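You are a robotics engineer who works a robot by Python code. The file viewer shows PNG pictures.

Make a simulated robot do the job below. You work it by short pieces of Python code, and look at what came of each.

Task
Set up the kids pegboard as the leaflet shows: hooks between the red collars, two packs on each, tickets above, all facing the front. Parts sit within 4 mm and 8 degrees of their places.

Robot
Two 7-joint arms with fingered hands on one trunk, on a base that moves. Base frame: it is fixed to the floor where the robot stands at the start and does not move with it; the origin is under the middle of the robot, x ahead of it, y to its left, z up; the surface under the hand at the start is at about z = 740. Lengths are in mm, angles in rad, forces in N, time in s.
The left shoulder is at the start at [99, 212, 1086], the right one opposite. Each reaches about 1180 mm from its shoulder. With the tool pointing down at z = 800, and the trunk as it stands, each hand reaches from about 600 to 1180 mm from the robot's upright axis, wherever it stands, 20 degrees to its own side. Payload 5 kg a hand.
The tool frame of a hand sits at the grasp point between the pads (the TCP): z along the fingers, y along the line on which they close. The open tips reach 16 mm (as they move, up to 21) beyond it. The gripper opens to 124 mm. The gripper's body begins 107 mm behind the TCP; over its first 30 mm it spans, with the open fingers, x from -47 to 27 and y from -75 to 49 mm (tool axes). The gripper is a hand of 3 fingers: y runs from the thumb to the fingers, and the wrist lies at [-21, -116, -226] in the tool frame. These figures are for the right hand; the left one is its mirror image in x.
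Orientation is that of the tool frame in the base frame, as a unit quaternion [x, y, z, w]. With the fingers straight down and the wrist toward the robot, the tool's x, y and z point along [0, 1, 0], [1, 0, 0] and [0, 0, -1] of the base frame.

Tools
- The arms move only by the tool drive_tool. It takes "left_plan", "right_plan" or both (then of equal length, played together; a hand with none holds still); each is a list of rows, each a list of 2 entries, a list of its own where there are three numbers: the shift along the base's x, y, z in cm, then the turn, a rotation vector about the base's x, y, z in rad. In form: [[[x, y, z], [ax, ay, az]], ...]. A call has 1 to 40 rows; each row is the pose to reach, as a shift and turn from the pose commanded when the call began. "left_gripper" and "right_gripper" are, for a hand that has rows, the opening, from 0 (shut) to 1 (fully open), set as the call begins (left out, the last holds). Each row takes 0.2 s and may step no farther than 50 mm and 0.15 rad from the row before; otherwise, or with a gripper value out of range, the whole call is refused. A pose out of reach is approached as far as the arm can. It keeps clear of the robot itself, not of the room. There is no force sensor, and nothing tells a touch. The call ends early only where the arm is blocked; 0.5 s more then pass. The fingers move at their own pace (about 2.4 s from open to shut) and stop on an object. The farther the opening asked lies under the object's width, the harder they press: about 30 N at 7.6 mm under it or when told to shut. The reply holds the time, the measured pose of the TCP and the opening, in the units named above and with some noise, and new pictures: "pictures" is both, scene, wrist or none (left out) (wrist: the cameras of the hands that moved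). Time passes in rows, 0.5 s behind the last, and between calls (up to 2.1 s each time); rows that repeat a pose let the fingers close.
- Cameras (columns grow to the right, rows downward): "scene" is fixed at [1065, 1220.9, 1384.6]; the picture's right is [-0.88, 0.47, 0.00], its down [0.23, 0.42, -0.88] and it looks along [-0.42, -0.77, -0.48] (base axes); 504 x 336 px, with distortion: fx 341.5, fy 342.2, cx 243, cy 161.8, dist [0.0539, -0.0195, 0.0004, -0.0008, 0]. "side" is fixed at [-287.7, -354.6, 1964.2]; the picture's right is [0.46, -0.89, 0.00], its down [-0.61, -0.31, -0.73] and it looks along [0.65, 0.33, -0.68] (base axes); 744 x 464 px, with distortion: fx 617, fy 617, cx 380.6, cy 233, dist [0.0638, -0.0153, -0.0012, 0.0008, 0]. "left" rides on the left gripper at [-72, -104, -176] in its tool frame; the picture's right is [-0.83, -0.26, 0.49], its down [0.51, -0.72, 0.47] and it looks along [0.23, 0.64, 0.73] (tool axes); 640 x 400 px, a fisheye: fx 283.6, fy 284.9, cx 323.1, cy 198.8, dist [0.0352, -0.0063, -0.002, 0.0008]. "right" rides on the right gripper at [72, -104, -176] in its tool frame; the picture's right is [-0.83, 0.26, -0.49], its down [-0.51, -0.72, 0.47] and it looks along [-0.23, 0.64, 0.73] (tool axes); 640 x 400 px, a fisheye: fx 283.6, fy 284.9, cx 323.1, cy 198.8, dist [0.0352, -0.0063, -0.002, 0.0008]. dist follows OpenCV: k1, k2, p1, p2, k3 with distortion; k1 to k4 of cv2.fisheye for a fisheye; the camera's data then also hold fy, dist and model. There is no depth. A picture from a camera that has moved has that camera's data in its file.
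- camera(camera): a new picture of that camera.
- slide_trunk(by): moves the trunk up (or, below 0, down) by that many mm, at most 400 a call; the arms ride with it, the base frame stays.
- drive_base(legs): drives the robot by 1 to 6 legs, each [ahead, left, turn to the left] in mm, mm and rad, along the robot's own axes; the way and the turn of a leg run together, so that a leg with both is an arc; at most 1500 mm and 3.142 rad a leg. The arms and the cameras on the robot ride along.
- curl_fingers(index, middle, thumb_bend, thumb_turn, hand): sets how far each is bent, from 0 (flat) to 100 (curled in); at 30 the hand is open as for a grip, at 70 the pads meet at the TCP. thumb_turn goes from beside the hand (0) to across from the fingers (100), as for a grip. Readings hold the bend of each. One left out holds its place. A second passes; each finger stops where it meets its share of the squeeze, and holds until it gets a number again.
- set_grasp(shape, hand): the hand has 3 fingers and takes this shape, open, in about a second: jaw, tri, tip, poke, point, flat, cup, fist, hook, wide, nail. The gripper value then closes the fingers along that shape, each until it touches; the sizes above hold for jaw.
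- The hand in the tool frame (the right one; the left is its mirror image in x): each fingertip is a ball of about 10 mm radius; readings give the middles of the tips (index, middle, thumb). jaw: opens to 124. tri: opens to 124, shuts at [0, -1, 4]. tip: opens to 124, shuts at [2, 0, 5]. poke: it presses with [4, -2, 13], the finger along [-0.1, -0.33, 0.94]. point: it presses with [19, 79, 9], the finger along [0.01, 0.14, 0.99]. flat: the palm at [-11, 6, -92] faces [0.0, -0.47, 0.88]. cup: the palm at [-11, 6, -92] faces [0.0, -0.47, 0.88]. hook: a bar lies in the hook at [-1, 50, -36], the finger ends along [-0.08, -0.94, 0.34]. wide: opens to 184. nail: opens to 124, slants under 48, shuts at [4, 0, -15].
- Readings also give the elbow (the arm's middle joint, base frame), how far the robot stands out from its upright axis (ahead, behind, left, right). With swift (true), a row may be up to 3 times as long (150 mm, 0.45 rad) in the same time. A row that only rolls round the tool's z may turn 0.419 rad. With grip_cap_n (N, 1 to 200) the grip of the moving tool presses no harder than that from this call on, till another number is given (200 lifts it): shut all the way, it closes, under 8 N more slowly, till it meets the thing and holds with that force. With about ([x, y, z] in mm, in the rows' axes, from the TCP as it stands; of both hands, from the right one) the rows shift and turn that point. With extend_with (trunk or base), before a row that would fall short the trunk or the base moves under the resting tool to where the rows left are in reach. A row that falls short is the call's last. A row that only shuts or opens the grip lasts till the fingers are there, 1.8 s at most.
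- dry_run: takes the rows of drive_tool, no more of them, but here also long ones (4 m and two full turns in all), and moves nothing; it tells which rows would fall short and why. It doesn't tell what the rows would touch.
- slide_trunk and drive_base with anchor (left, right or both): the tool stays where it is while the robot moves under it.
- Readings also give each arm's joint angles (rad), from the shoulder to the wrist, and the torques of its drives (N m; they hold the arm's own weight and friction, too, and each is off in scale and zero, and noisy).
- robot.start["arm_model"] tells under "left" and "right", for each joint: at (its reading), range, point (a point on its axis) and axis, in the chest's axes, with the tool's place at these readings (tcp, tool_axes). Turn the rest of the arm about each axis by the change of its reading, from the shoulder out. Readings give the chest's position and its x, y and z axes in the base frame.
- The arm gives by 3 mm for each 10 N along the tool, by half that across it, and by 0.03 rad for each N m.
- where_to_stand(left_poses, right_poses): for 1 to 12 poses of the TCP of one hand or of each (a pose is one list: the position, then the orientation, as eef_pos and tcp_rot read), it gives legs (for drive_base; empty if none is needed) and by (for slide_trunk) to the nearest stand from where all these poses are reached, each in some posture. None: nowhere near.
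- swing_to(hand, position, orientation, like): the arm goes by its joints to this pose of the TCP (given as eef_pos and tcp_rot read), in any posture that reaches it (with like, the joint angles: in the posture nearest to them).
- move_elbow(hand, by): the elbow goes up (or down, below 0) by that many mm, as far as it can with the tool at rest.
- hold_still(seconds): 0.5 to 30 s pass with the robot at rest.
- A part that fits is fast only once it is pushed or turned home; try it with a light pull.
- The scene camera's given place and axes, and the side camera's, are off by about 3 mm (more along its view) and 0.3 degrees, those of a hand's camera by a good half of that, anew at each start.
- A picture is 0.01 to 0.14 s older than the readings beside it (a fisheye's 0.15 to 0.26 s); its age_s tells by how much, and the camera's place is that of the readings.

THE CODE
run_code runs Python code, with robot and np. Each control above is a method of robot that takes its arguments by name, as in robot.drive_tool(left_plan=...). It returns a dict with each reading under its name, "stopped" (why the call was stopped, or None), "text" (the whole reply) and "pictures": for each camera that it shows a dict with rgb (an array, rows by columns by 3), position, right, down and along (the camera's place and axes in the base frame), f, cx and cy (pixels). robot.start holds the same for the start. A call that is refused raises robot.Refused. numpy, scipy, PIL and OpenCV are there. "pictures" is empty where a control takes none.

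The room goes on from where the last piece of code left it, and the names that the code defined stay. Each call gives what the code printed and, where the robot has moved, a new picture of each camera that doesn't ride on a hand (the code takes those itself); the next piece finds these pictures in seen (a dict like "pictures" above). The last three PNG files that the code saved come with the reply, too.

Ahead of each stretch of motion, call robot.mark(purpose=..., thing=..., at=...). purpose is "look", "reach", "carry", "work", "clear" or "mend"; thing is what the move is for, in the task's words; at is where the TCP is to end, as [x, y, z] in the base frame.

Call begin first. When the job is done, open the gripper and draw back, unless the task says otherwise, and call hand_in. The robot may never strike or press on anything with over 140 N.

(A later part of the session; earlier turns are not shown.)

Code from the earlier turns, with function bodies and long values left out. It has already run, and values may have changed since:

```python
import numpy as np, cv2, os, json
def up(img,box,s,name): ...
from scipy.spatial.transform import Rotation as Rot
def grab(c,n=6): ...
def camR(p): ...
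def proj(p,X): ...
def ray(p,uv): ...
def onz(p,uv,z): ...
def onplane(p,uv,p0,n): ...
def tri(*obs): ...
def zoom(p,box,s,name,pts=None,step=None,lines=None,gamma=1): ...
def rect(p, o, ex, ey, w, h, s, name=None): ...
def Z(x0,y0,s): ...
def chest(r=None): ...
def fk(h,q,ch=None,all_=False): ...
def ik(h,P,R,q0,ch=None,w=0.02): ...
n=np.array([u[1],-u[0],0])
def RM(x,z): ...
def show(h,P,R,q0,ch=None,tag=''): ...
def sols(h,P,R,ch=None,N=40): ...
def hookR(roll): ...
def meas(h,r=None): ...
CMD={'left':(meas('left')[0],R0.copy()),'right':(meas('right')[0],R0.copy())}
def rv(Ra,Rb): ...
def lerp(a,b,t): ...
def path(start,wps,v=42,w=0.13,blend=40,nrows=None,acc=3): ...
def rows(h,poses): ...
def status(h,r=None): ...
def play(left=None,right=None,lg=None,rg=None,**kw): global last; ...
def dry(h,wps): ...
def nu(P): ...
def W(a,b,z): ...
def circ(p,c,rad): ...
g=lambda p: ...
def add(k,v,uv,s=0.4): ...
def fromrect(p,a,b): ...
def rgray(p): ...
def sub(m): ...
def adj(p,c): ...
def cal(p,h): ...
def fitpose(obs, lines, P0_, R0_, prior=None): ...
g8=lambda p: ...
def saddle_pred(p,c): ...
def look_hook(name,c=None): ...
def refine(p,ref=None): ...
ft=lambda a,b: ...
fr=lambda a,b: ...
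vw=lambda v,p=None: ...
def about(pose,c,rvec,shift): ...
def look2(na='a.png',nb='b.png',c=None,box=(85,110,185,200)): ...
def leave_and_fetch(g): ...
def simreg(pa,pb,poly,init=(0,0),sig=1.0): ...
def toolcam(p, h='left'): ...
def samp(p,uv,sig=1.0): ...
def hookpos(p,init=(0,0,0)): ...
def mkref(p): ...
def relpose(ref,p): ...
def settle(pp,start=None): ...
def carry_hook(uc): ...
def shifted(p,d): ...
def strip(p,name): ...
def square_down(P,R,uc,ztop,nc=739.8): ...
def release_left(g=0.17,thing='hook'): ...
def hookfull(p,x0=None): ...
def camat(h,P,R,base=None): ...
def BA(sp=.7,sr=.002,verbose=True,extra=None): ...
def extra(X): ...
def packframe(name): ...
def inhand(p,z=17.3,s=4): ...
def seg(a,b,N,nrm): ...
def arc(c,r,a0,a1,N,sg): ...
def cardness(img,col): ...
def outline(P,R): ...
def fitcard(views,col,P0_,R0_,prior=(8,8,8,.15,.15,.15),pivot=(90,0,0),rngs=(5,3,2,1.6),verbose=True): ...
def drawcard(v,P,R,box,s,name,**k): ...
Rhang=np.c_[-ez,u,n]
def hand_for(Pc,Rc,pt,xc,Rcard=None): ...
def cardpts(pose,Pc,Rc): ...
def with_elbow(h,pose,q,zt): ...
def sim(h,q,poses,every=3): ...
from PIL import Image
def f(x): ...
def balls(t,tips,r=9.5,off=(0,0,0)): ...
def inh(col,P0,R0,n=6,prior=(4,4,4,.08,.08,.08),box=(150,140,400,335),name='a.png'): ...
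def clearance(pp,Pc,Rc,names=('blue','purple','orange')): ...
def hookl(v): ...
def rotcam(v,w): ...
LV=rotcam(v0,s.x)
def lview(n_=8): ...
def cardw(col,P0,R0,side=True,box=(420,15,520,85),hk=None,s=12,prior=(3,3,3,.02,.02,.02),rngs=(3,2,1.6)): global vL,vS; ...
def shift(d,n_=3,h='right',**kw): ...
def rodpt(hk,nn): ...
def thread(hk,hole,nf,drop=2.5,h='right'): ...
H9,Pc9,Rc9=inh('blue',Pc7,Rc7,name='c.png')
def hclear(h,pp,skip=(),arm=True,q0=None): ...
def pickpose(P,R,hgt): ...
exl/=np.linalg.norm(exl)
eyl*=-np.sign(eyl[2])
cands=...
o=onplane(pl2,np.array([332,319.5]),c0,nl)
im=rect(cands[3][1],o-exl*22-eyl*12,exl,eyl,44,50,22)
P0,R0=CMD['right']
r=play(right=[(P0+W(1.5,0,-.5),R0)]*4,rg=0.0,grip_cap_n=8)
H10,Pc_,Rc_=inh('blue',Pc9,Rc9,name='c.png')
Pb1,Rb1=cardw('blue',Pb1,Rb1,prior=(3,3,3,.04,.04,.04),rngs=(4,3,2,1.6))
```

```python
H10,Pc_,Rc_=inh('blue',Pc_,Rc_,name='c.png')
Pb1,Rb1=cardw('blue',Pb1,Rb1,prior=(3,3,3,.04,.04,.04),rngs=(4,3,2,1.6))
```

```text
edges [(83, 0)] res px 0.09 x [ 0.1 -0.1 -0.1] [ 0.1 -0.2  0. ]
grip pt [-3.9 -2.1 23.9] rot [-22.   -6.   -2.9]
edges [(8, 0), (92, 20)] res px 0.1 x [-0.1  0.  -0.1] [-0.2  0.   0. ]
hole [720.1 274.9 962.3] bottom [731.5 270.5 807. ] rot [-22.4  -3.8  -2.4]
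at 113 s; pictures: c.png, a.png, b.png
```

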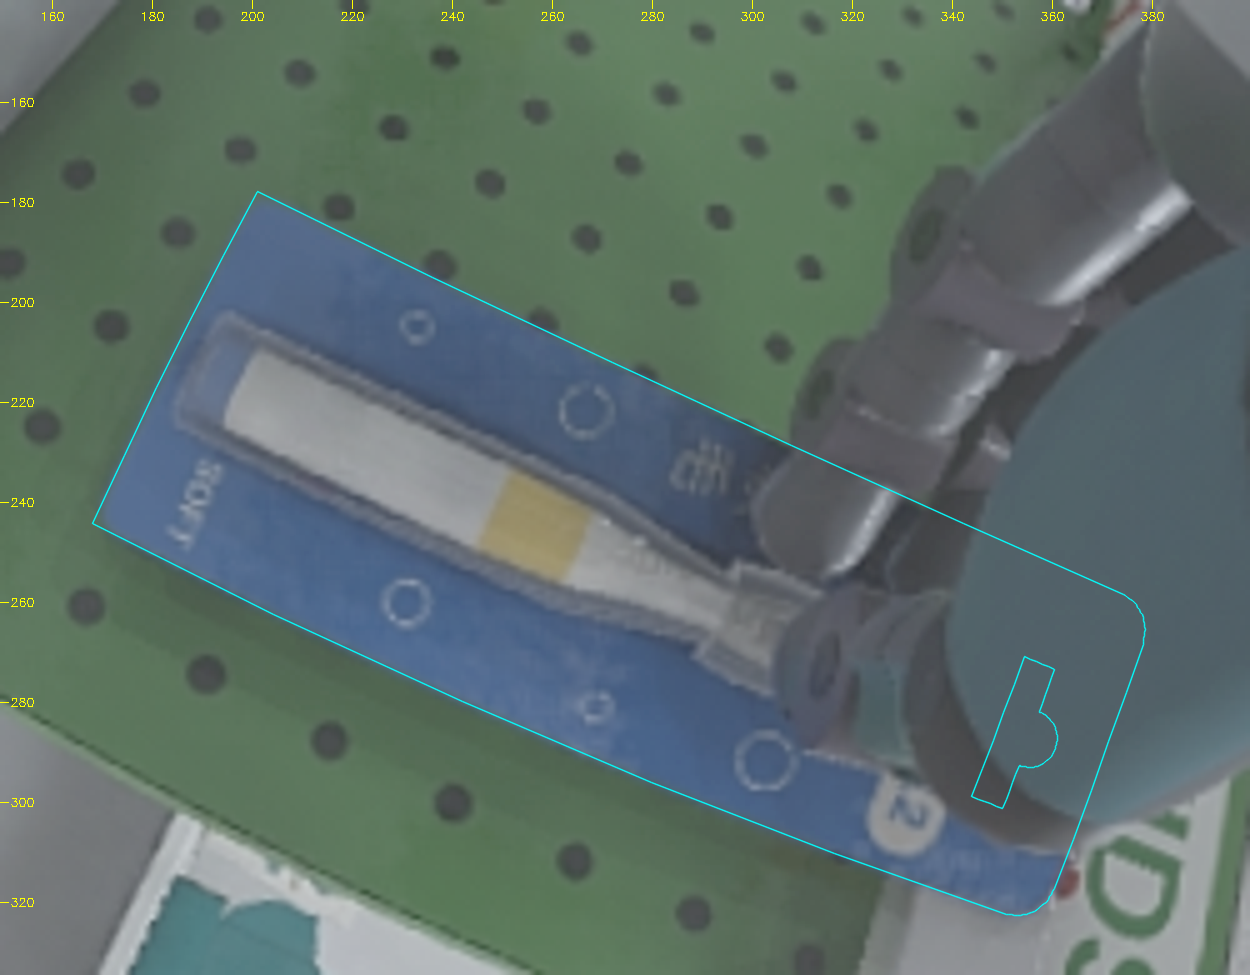

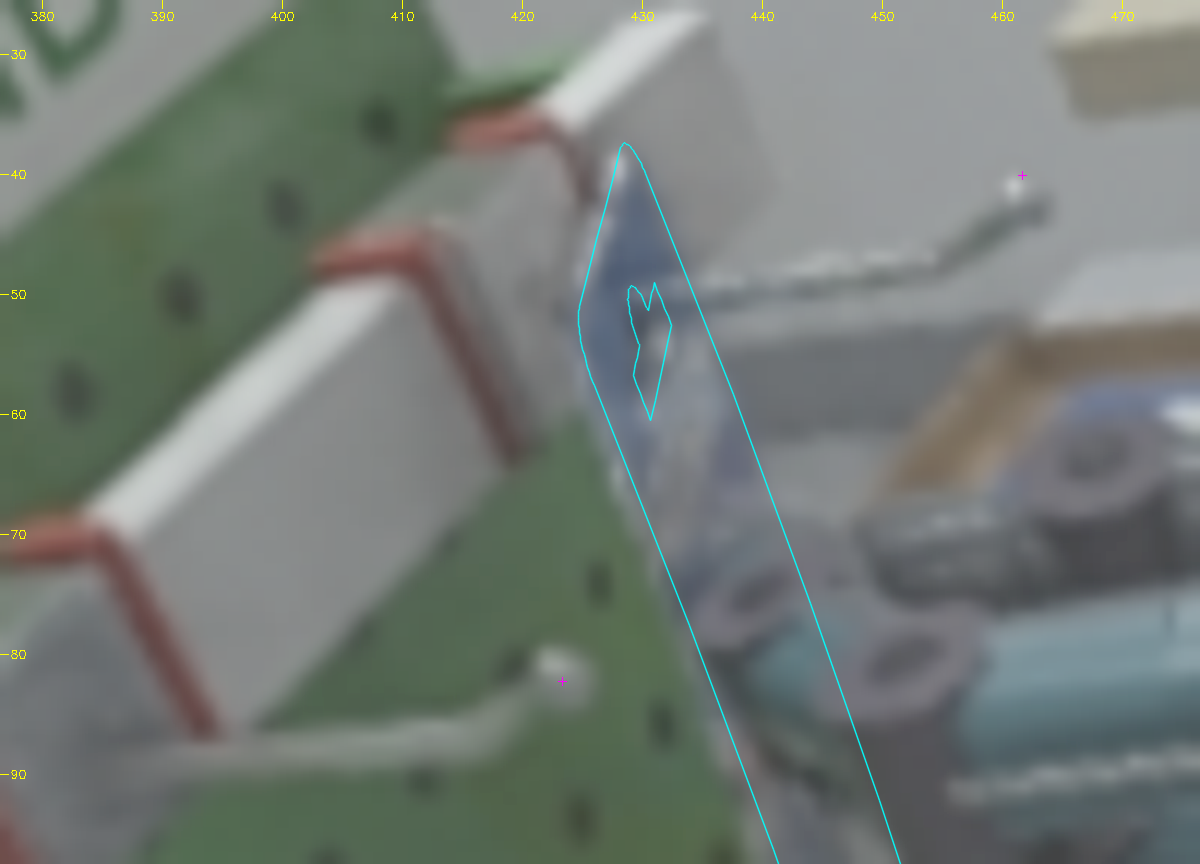

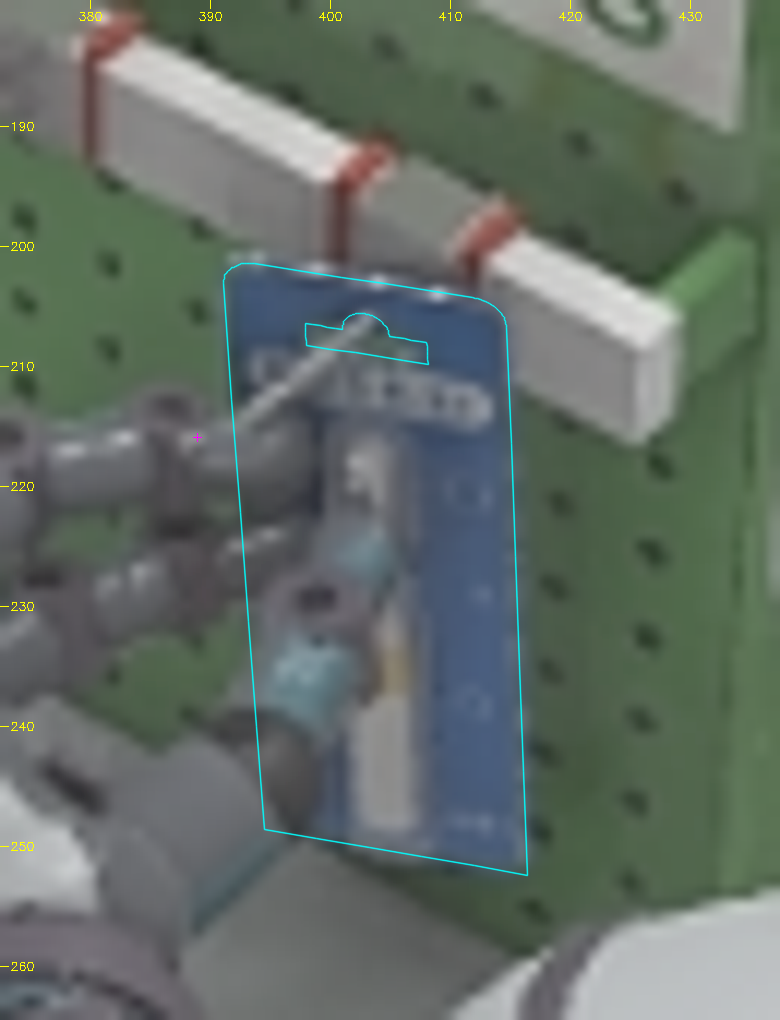

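```python
def hand_to(Pcard,Rcard,hole_t,R_t,h='right'):
    P,R=CMD[h];D=R_t@Rcard.T;c=Pcard+Rcard[:,0]*16.3
    return (hole_t+D@(P-c),D@R)
Rt=Rhang@Rot.from_rotvec(np.radians([0,-2.2,0])).as_matrix()
T=hand_to(Pb1,Rb1,W(713.4,275.3,963.0),Rt)
S=CMD['right'];w1=(S[0]+W(-2.5,0,.8),S[1])
pp=settle(path(S,[w1,T],v=6,w=.08,blend=2));print(len(pp),nu(S[0]),nu(T[0]))
print(hclear('right',pp));print(robot.dry_run(right_plan=rows('right',pp))['text'])
```

```text
9 [700.2 277.4 922.3] [695.2 287.3 924. ]
({'rail': (18, 6, 'hand'), 'hook purple': (7, 7, 'hand'), 'hook blue': (26, 8, 'hand'), 'packs blue': (-12, 0, 'hand')}, array([ 2.17275447,  0.15505956, -1.83950205,  1.99046842, -0.04485373,
       -1.81602139,  0.33025211]))
every row is in reach
right fingertips at the last pose, as now bent (base frame): [[748.0, 139.0, 912.0], [750.0, 138.0, 937.0], [735.0, 122.0, 923.0]]
at 113 s; pictures: scene, side
```

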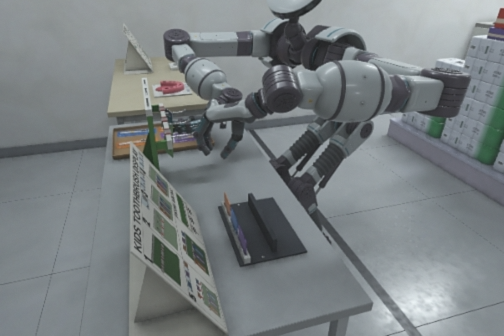

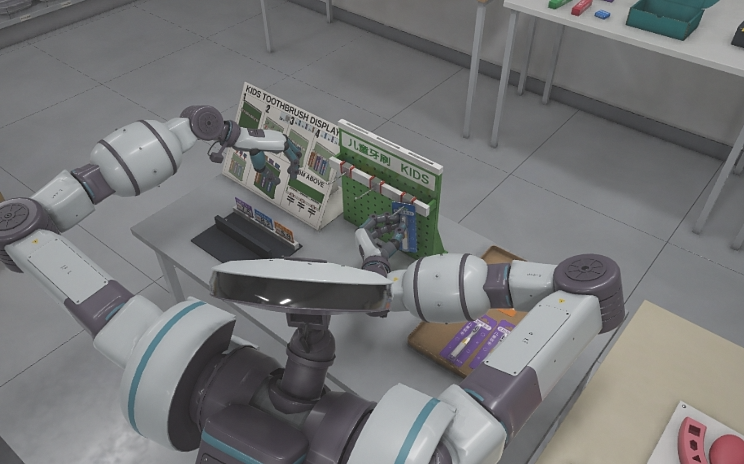

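```python
robot.mark(purpose='mend',thing='blue pack',at=[float(v) for v in T[0].round()])
r=play(right=pp);print(r['right_fingertips'])
H10,Pc_,Rc_=inh('blue',Pc_,Rc_,name='c.png')
Pb2,Rb2=cardw('blue',W(713.4,275.3,963.0)-Rt[:,0]*16.3,Rt,prior=(3,3,3,.06,.06,.06),rngs=(5,3,2,1.6))
```

```text
right t 115.5 pos [739.6 132.8 924.8] d [-0.5 -1.7  0.8] drot [-0.001  0.003 -0.003] open 0.1 q [ 2.18  0.16 -1.84  2.   -0.04 -1.82  0.33] elbow [ 580. -255. 1067.] stopped None
[[12.5, 4.4, 5.1], [-12.0, 6.5, 3.0], [0.6, -6.7, 2.8]]
edges [(81, 3)] res px 0.08 x [ 0.9  3.5 14.2] [5.1 1.1 1.9]
grip pt [-4.1  6.5 35.8] rot [-17.   -4.7  -1. ]
edges [(10, 2), (73, 20)] res px 0.11 x [ 1.4 -0.   7. ] [-22.3   0.2   1.6]
hole [720.8 274.1 961.9] bottom [725.4 278.4 806.3] rot [-22.4  -2.    1.2]
at 116 s; pictures: scene, side, c.png, a.png, b.png
```

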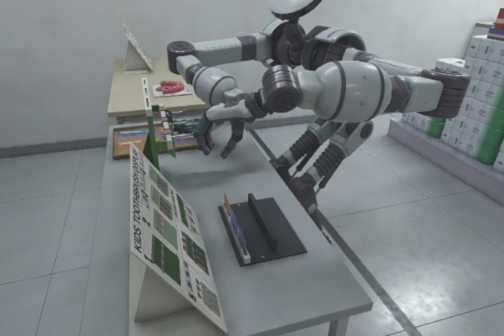

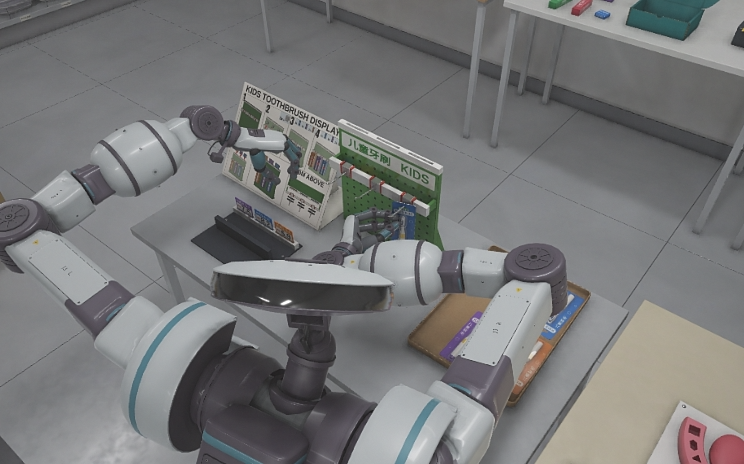

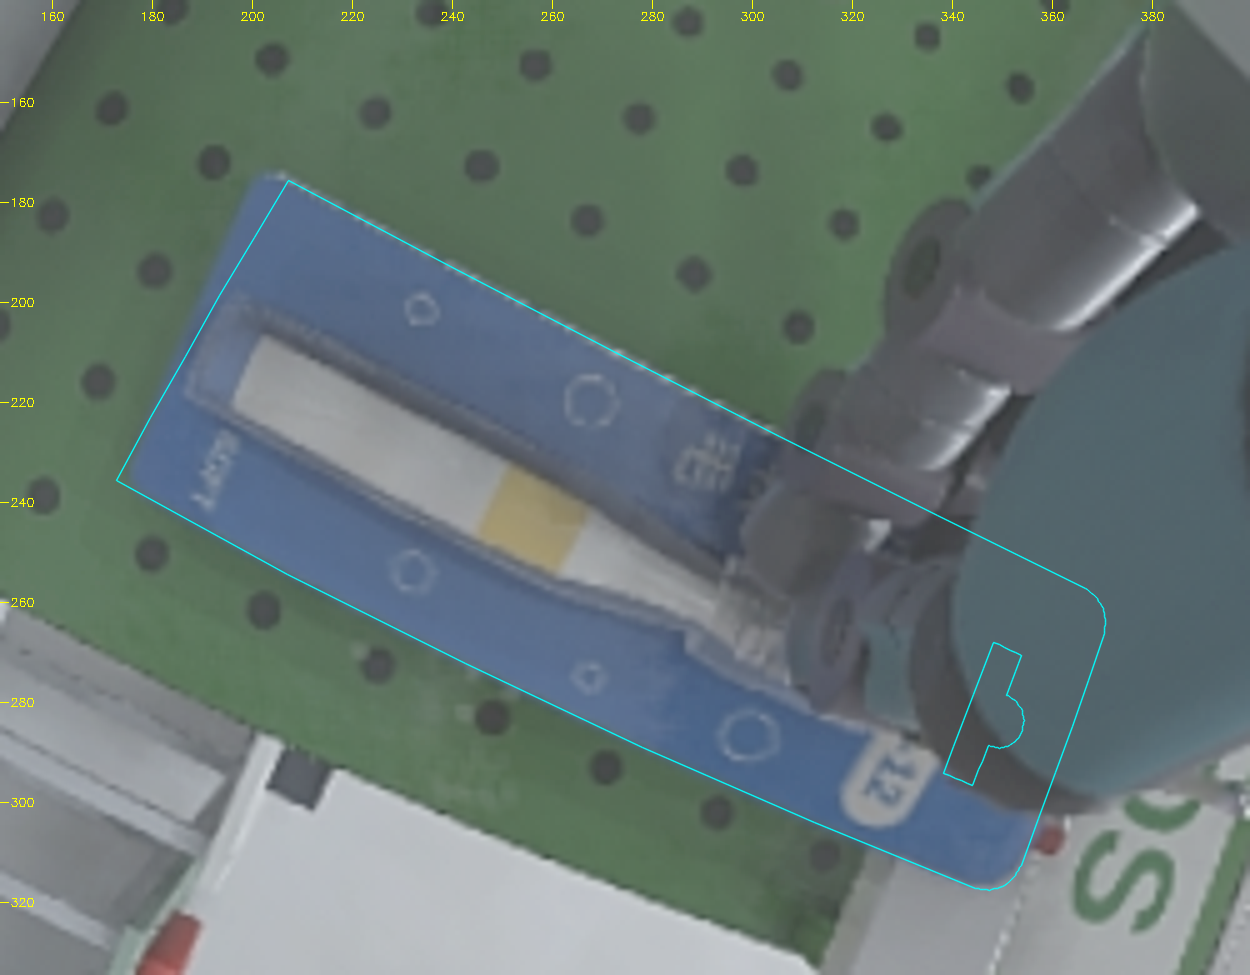

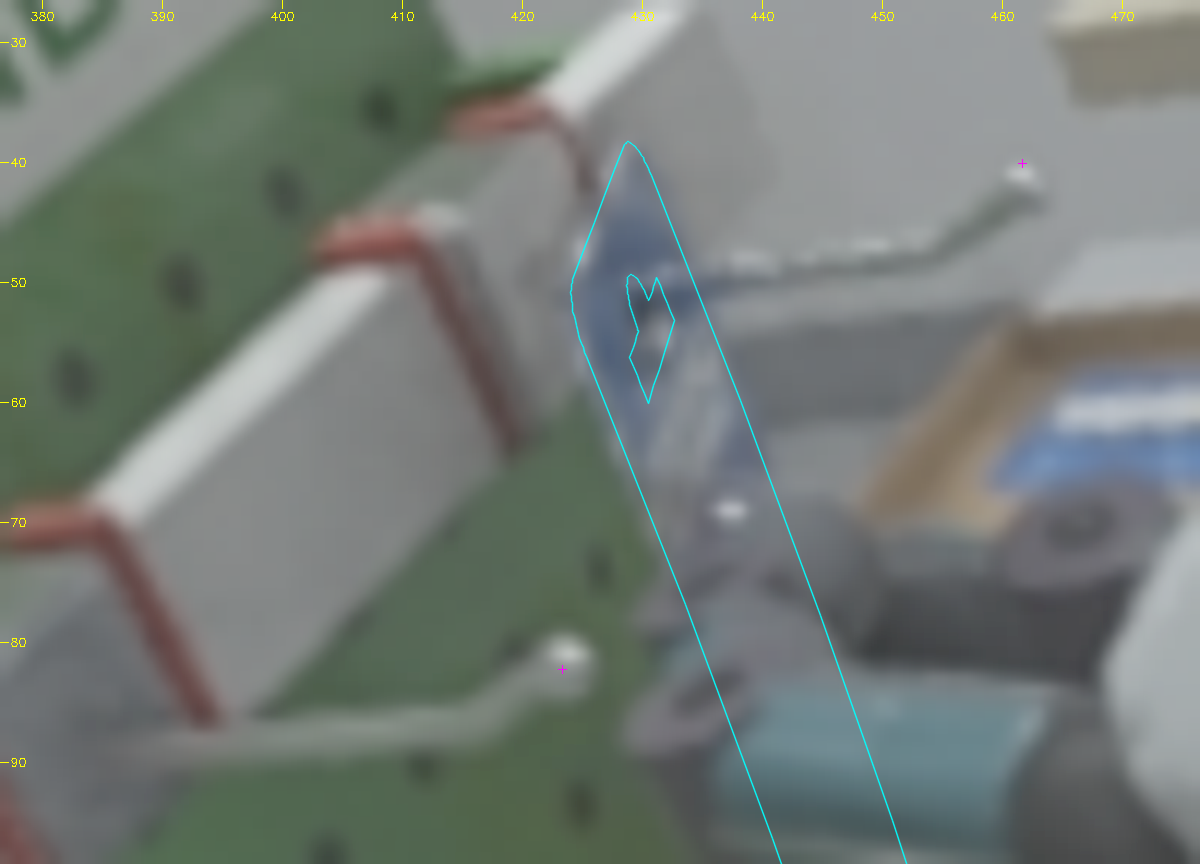

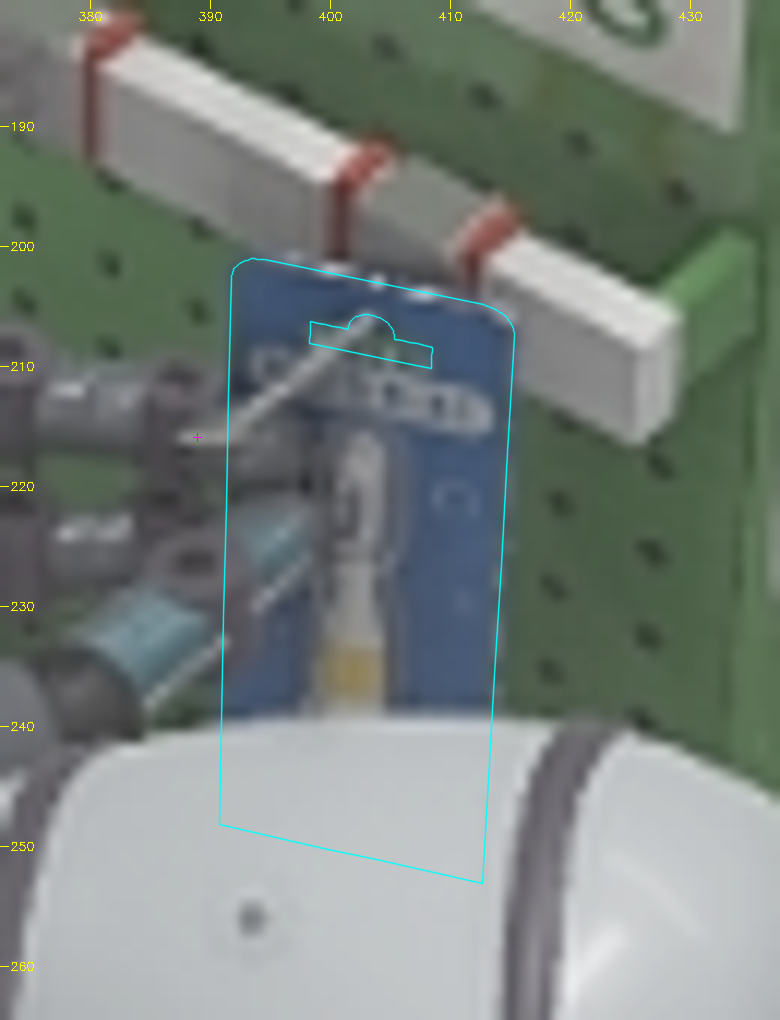

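```python
XE=70.
Ph,Rh=meas('right')
Pc_,Rc_=fitcard([toolcam(H10,'right')],'blue',Rh.T@(Pb2-Ph)-[4,0,0],Rh.T@Rb2,prior=(4,4,4,.08,.08,.08),pivot=(57.5,0,0))
print('right cam says',nu(Ph+Rh@(Pc_+Rc_[:,0]*16.3+[4,0,0])),np.degrees(Rot.from_matrix(Rhang.T@Rh@Rc_).as_rotvec()).round(1))
Re=Rhang@Rot.from_rotvec(np.radians([-22.4,-2,0.5])).as_matrix()
Pe=Pb2+Rb2[:,0]*XE+W(1,2,0)
pre=(Pe-Re[:,2]*28,Re)
S=CMD['right'];w1=(S[0]+W(-24,-5,-5),lerp(S,pre,.25)[1])
pp=settle(path(S,[w1,pre],v=14,w=.13,blend=12));print(len(pp),hclear('right',pp))
robot.mark(purpose='mend',thing='blue pack',at=[float(v) for v in Pe.round()])
r=play(right=pp,rg=0.57,grip_cap_n=60);print(r['right_fingertips'])
Ph,Rh=meas('right')
H11,Pc_,Rc_=inh('blue',Rh.T@(Pb2-Ph)-[4,0,0],Rh.T@Rb2,name='c.png')
print(Pc_+Rc_[:,0]*XE)
Pb2,Rb2=cardw('blue',Pb2,Rb2,prior=(3,3,3,.06,.06,.06),rngs=(3,2,1.6))
```

```text
edges [(87, 3)] res px 0.07 x [-2.   0.1 -1.4] [0.  0.7 0.4]
right cam says [720.  273.6 963.9] [-22.4  -1.2   1.4]
10 ({'rail': (23, 0, 'hand'), 'hook purple': (11, 0, 'hand'), 'hook blue': (28, 0, 'hand'), 'packs blue': (-12, 6, 'hand')}, array([ 2.29718768,  0.56416042, -2.0788118 ,  2.16050256, -0.61261774,
       -0.89244278,  0.56308462]))
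right t 118.0 pos [738.5 112.4 906.2] d [ 0.4 -1.7 -1. ] drot [0.002 0.002 0.001] open 69.9 q [ 2.29  0.56 -2.09  2.15 -0.62 -0.9   0.57] elbow [ 518. -445. 1110.] stopped None
[[11.6, 44.8, 4.9], [-12.7, 44.5, 4.7], [-0.2, -46.8, 3.1]]
edges [(69, 0)] res px 0.05 x [0.2 0.2 1. ] [2.7 0.1 0. ]
grip pt [-17.4   0.4  27.2] rot [ 2.8 -0.1  0.6]
[-4.91815994  0.49299044 27.19556553]
edges [(28, 7), (128, 21)] res px 0.17 x [ 0.4 -0.2  0.3] [ 2.9 -0.1 -0.1]
hole [721.  274.2 961.5] bottom [726.  278.2 805.9] rot [-19.5  -2.1   1.2]
at 118 s; pictures: scene, side, c.png, a.png, b.png
```

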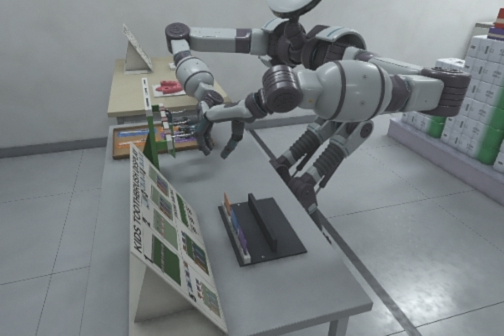

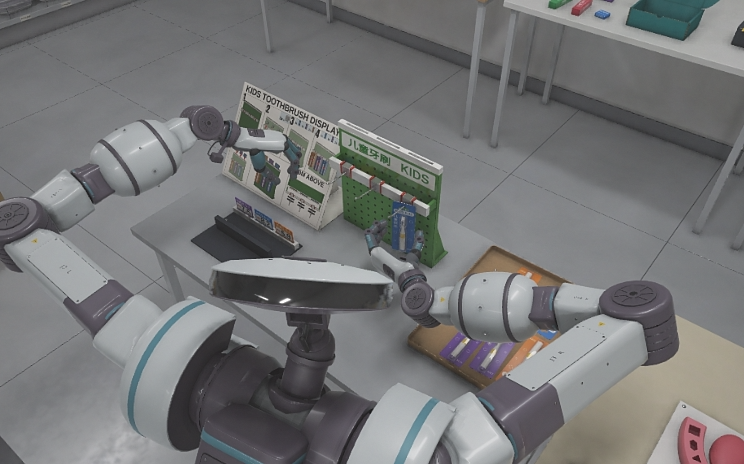

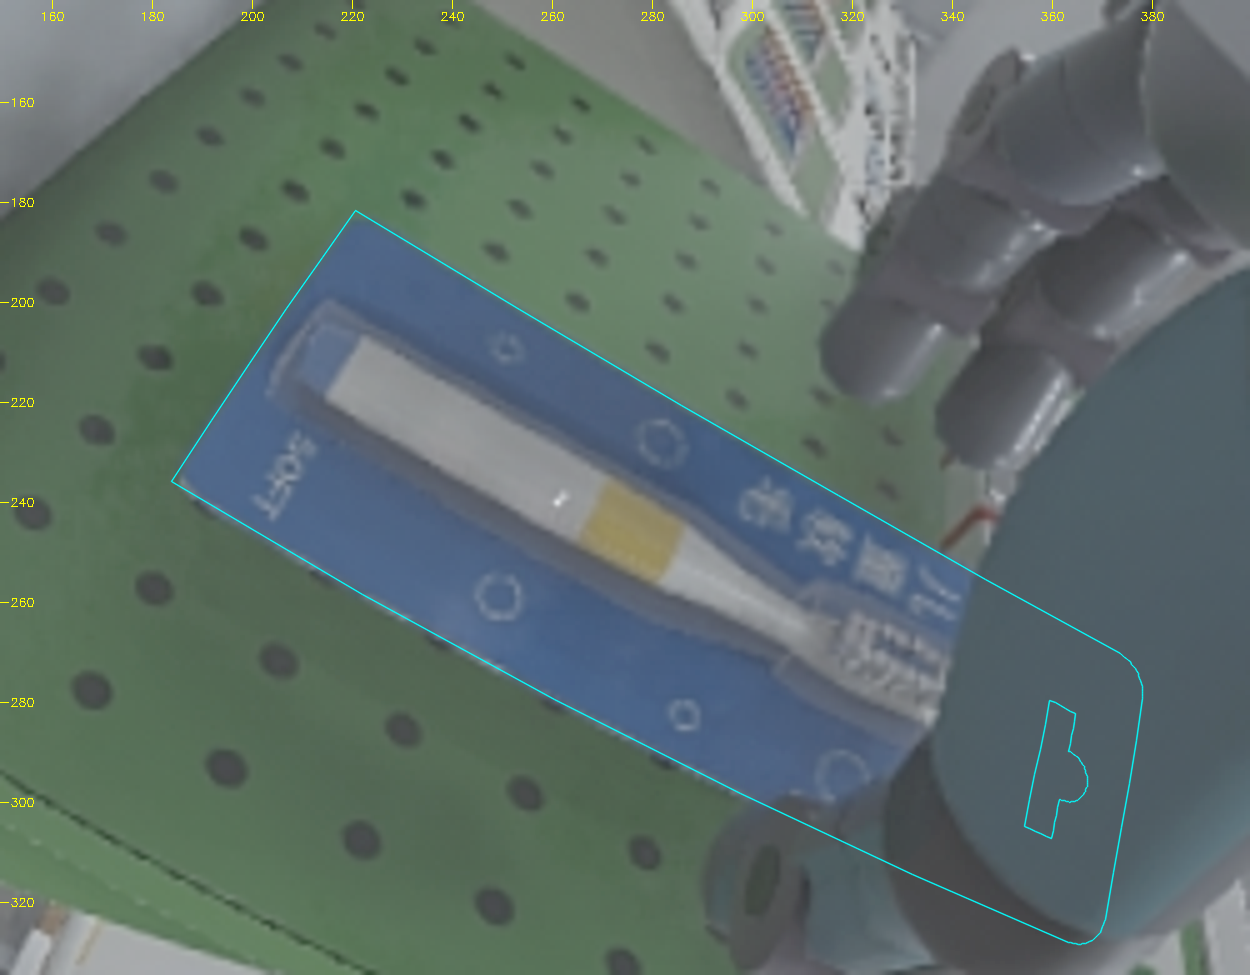

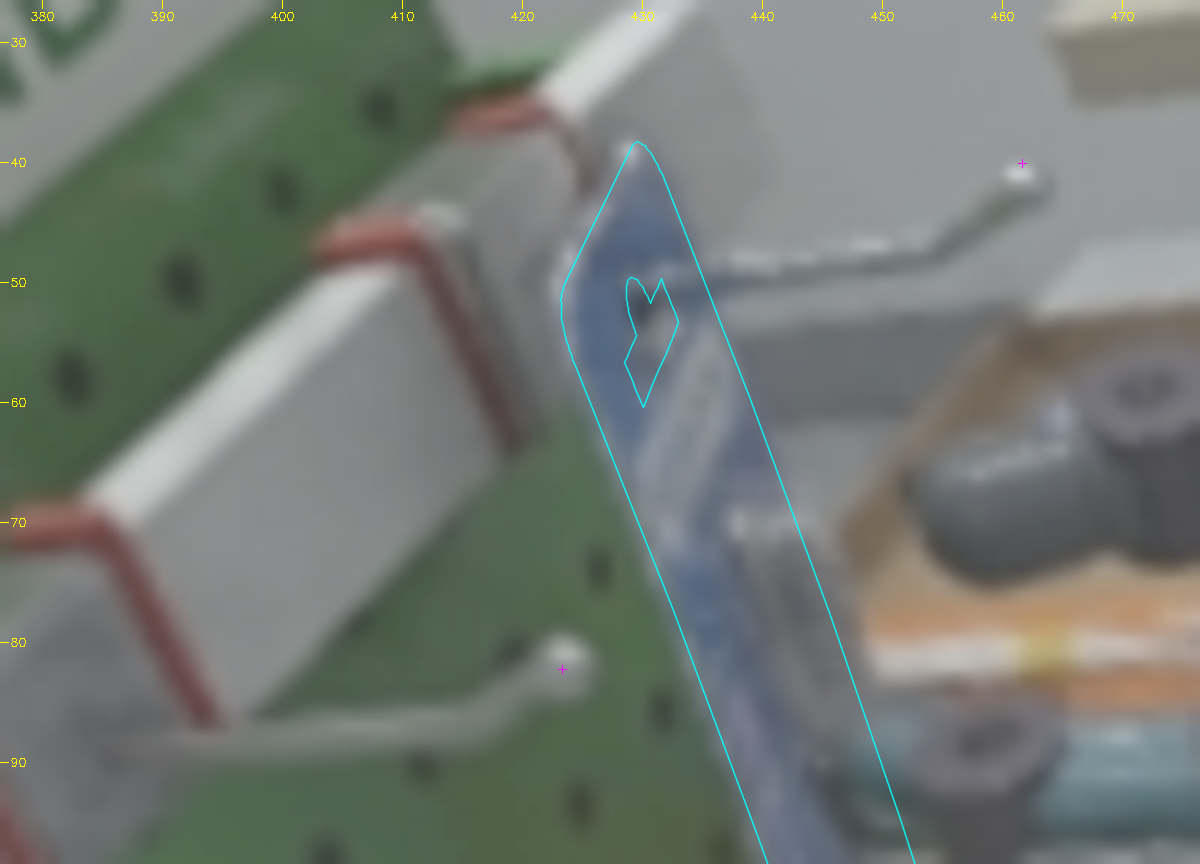

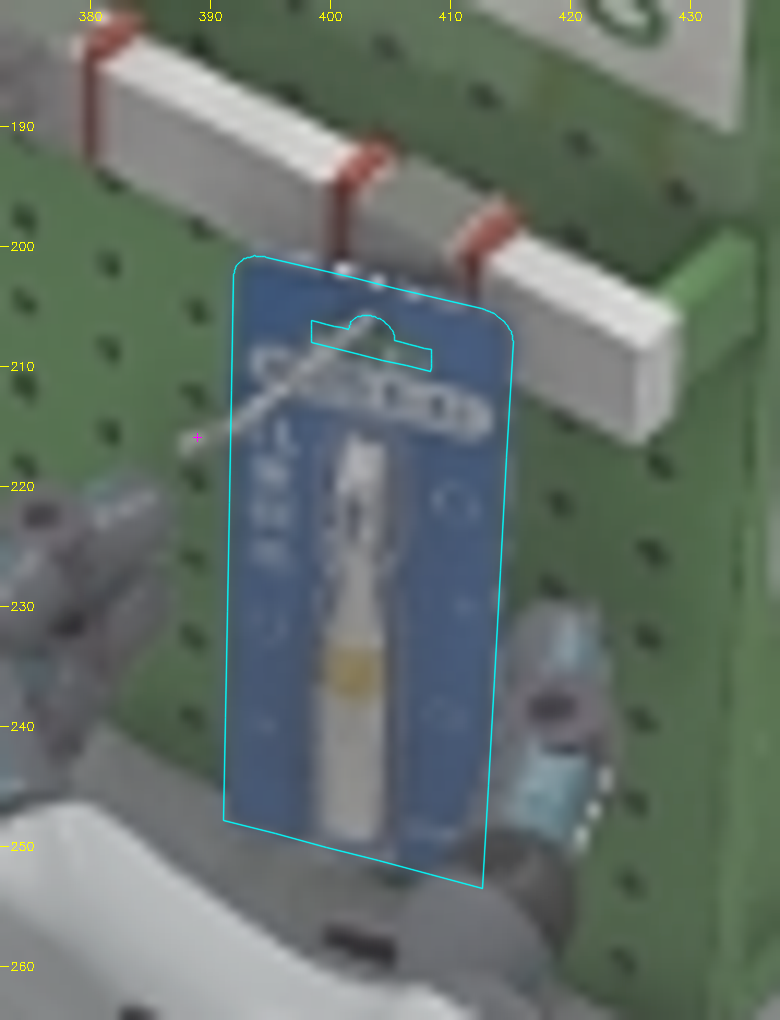

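```python
P0,R0=CMD['right']
T=(P0+R0@np.array([0,1.3,25.3]),R0@Rot.from_rotvec([0.03,0,0.008]).as_matrix())
r=play(right=settle(path(CMD['right'],[T],nrows=4)),rg=0.55,grip_cap_n=8);print(r['right_fingertips'])
r=play(right=[T],rg=0.3);print(r['right_fingertips'])
H12,Pc_,Rc_=inh('blue',Pc_-[0,1.3,25.3],np.eye(3),name='c.png')
print(Pc_+Rc_[:,0]*XE)
Pb2,Rb2=cardw('blue',Pb2,Rb2,prior=(3,3,3,.06,.06,.06),rngs=(3,2,1.6))
```

```text
right t 119.5 pos [762.7 118.3 908. ] d [-0.  -1.6 -0.1] drot [-0.001 -0.002 -0.003] open 68.5 q [ 2.29  0.54 -2.07  2.1  -0.6  -0.9   0.58] elbow [ 527. -429. 1110.] stopped None
[[12.2, 43.2, 5.0], [-12.9, 43.2, 5.1], [-0.2, -46.8, 3.1]]
right t 121.0 pos [762.7 118.3 908.1] d [-0.  -1.6 -0. ] drot [-0.001 -0.002 -0.003] open 38.4 q [ 2.29  0.54 -2.07  2.1  -0.6  -0.9   0.58] elbow [ 527. -429. 1110.] stopped None
[[11.9, 27.9, 4.4], [-13.6, 28.7, 5.5], [0.8, -29.7, 2.4]]
edges [(0, 0)] res px 0.0 x [0. 0. 0.] [0. 0. 0.]
grip pt [-17.4  -1.5   1.7] rot [0. 0. 0.]
[-4.91411843 -1.54408003  1.74549272]
edges [(51, 19), (27, 7)] res px 0.21 x [-0.5 -1.7 -2.9] [38.6 -2.5 -2.3]
hole [717.  273.2 961.8] bottom [728.6 271.2 806.5] rot [19.1 -4.3 -0. ]
at 130 s; pictures: scene, side, c.png, a.png, b.png
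```

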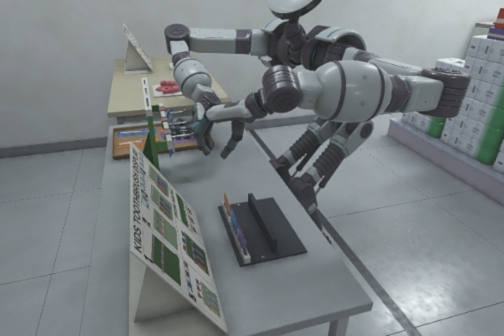

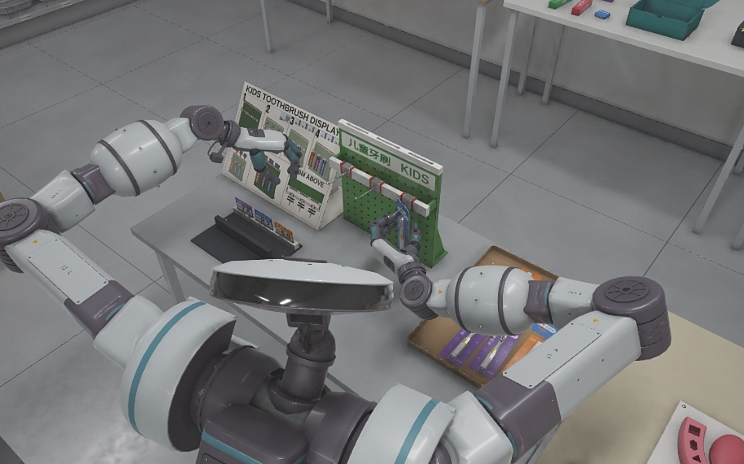

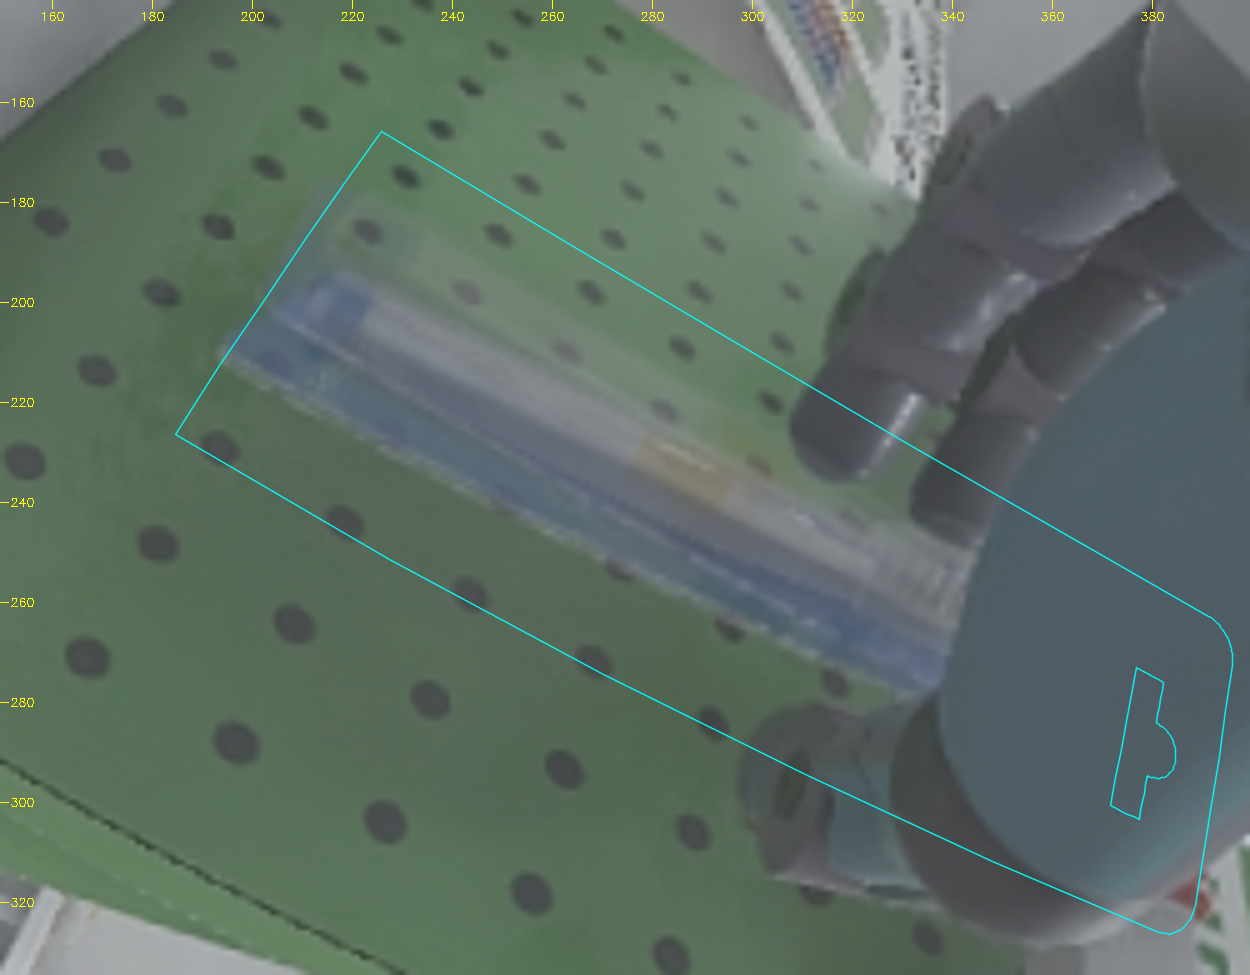

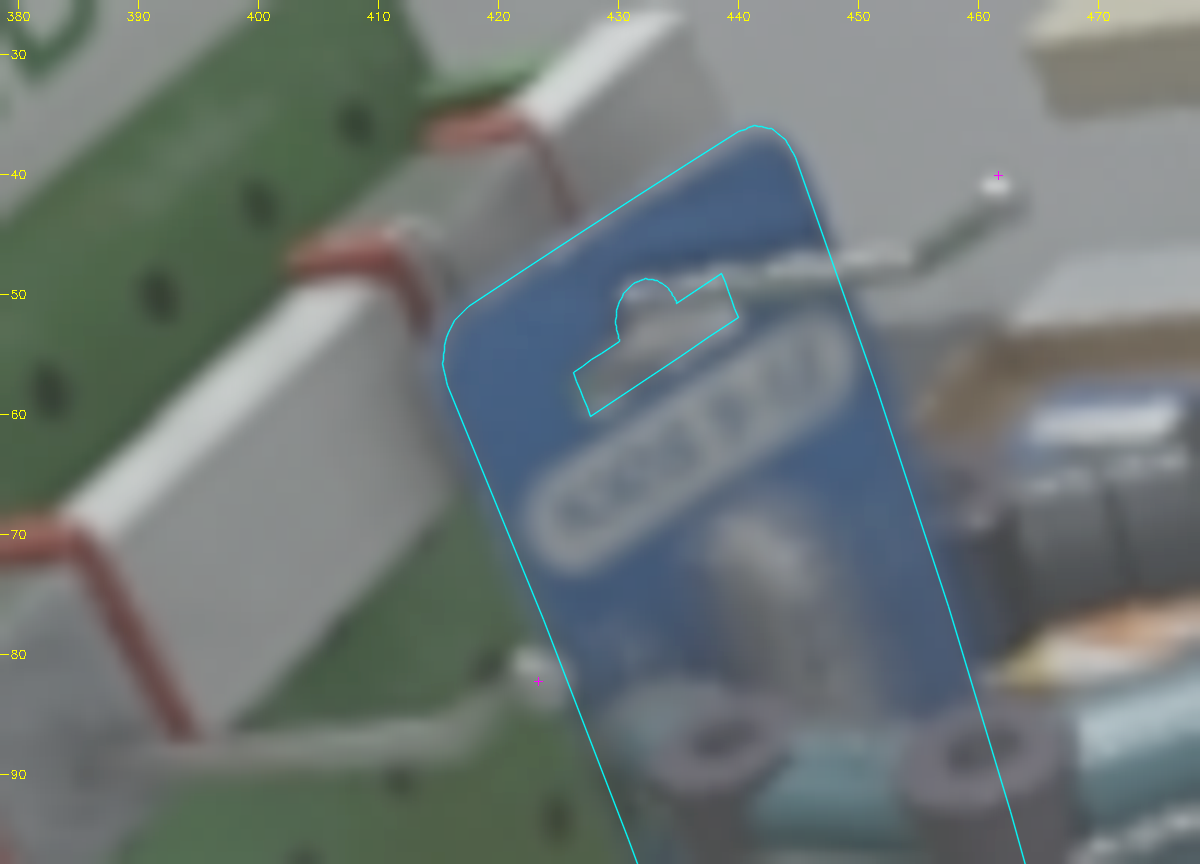

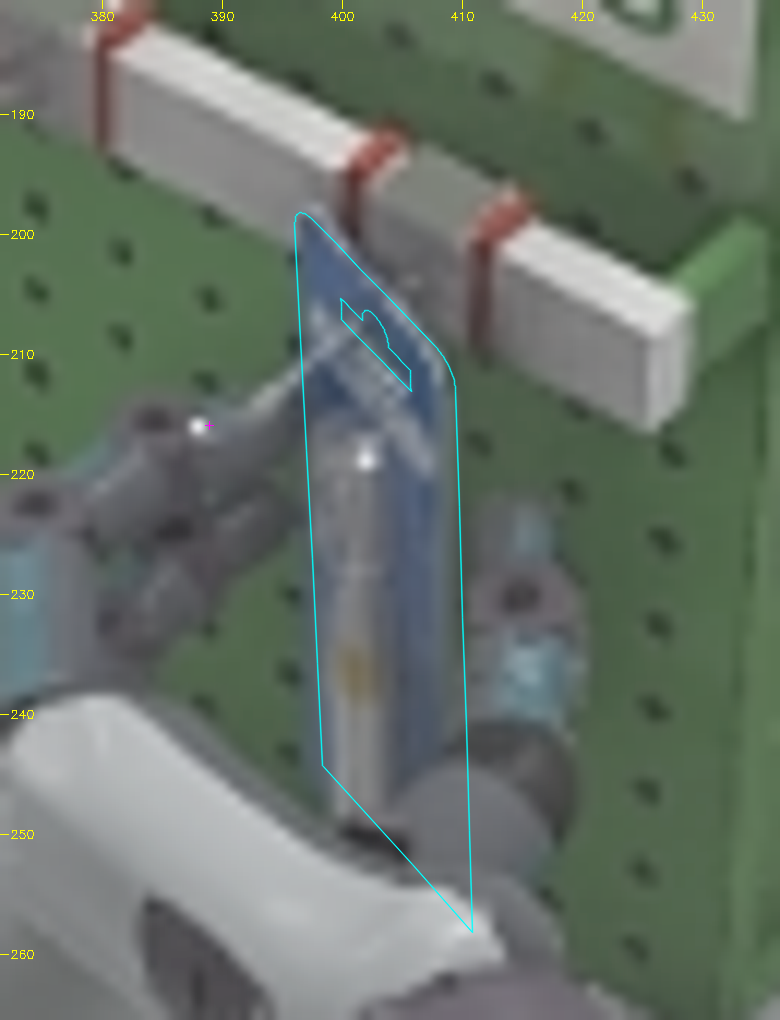

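```python
def lv1():
    q=dict(LV);q['rgb']=robot.camera(camera='left')['pictures']['left']['rgb'];return q
fr=[];P,R=Pb2,Rb2
for i in range(8):
    v=lv1();fr.append(v)
    P,R=fitcard([v],'blue',P,R,prior=(1,1,1,.3,.06,.06),pivot=(12,0,0),rngs=(6,4,2,1.6),verbose=False)
    print(i,nu(P+R[:,0]*16.3),np.degrees(Rot.from_matrix(Rhang.T@R).as_rotvec()).round(1))
Image.fromarray(np.vstack([np.hstack([cv2.resize(v['rgb'][25:155,405:495],None,fx=4,fy=4,interpolation=cv2.INTER_CUBIC) for v in fr[i:i+4]]) for i in(0,4)])).save('a.png')
```

```text
0 [716.9 273.5 961.5] [22.8 -2.1 -0.6]
1 [716.8 273.7 961.4] [22.9 -2.1 -0.6]
2 [716.8 273.7 961.5] [22.7 -2.1 -0.6]
3 [716.7 273.8 961.6] [22.9 -2.2 -0.7]
4 [716.7 273.7 961.6] [22.6 -2.2 -0.6]
5 [716.8 273.6 961.5] [22.8 -2.1 -0.6]
6 [716.9 273.6 961.5] [22.9 -2.1 -0.6]
7 [716.9 273.6 961.6] [22.8 -2.1 -0.5]
at 130 s; pictures: a.png
```

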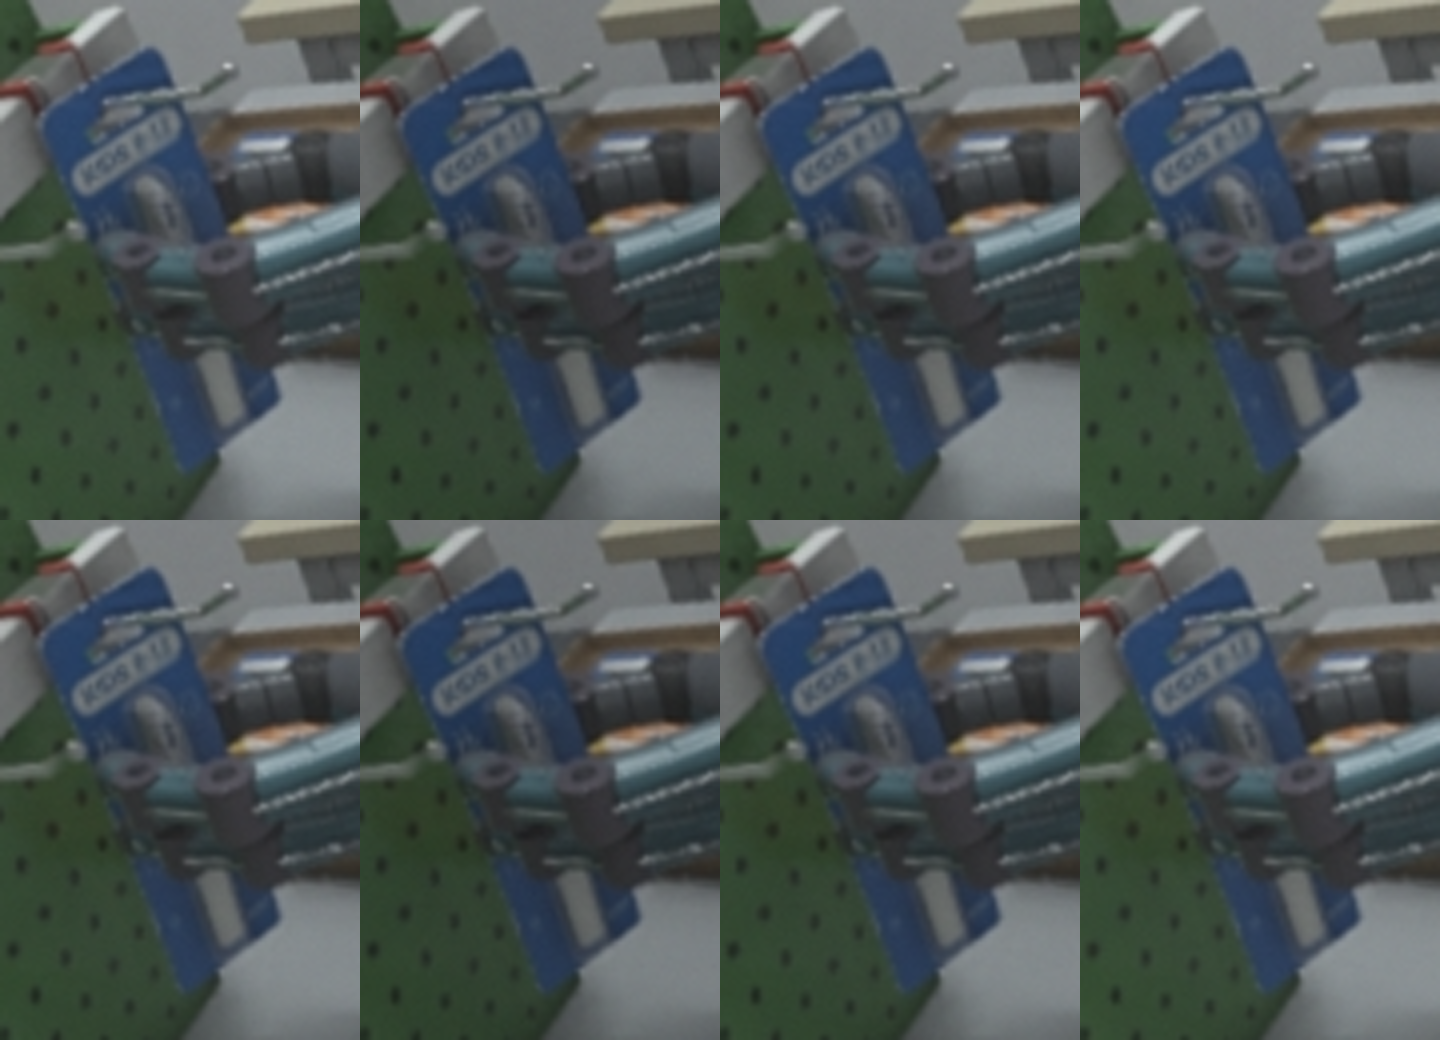

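```python
Pb2,Rb2=P,R
S=CMD['right']
T=(W(743,275.5,925),Rhang@Rot.from_rotvec([0.02,0,0]).as_matrix())
pp=[S,S,S]+settle(path(S,[T],v=8,w=.09));print(len(pp),hclear('right',pp))
robot.mark(purpose='mend',thing='blue pack',at=[float(v) for v in T[0].round()])
r=play(right=pp,rg=0.66,grip_cap_n=60);print(r['right_fingertips'])
Ph,Rh=meas('right')
H13,Pc_,Rc_=inh('blue',Rh.T@(Pb2-Ph)-[4,0,0],Rh.T@Rb2,name='c.png',n=2)
Pb2,Rb2=cardw('blue',Pb2,Rb2,prior=(2,2,2,.2,.06,.06),rngs=(4,3,2,1.6))
```

```text
11 ({'board': (16, 10, 'hand'), 'rail': (7, 10, 'hand'), 'hook purple': (29, 10, 'hand'), 'hook blue': (18, 10, 'hand'), 'packs blue': (-11, 0, 'hand')}, array([ 2.30341276,  0.37571102, -2.00389516,  2.07325386, -0.2214361 ,
       -1.30703191,  0.40651612]))
right t 132.8 pos [783.2 111.6 925.3] d [-1.1 -1.3  0.3] drot [0.002 0.001 0.004] open 80.9 q [ 2.31  0.38 -2.01  2.08 -0.22 -1.31  0.41] elbow [ 554. -358. 1121.] stopped None
[[12.0, 50.3, 4.6], [-11.4, 51.6, 5.3], [-0.8, -52.5, 2.8]]
edges [(71, 0)] res px 0.11 x [0.4 3.1 0.7] [-1.1 -0.   0.7]
grip pt [  1.4   1.2 -22.1] rot [20.7 -2.3  0.1]
edges [(104, 23), (57, 10)] res px 0.14 x [-0.2  0.4 -0.6] [-0.3 -0.1  0.3]
hole [716.3 274.  961.8] bottom [722.  272.2 806.2] rot [22.5 -2.2 -0.2]
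at 133 s; pictures: scene, side, c.png, a.png, b.png
```

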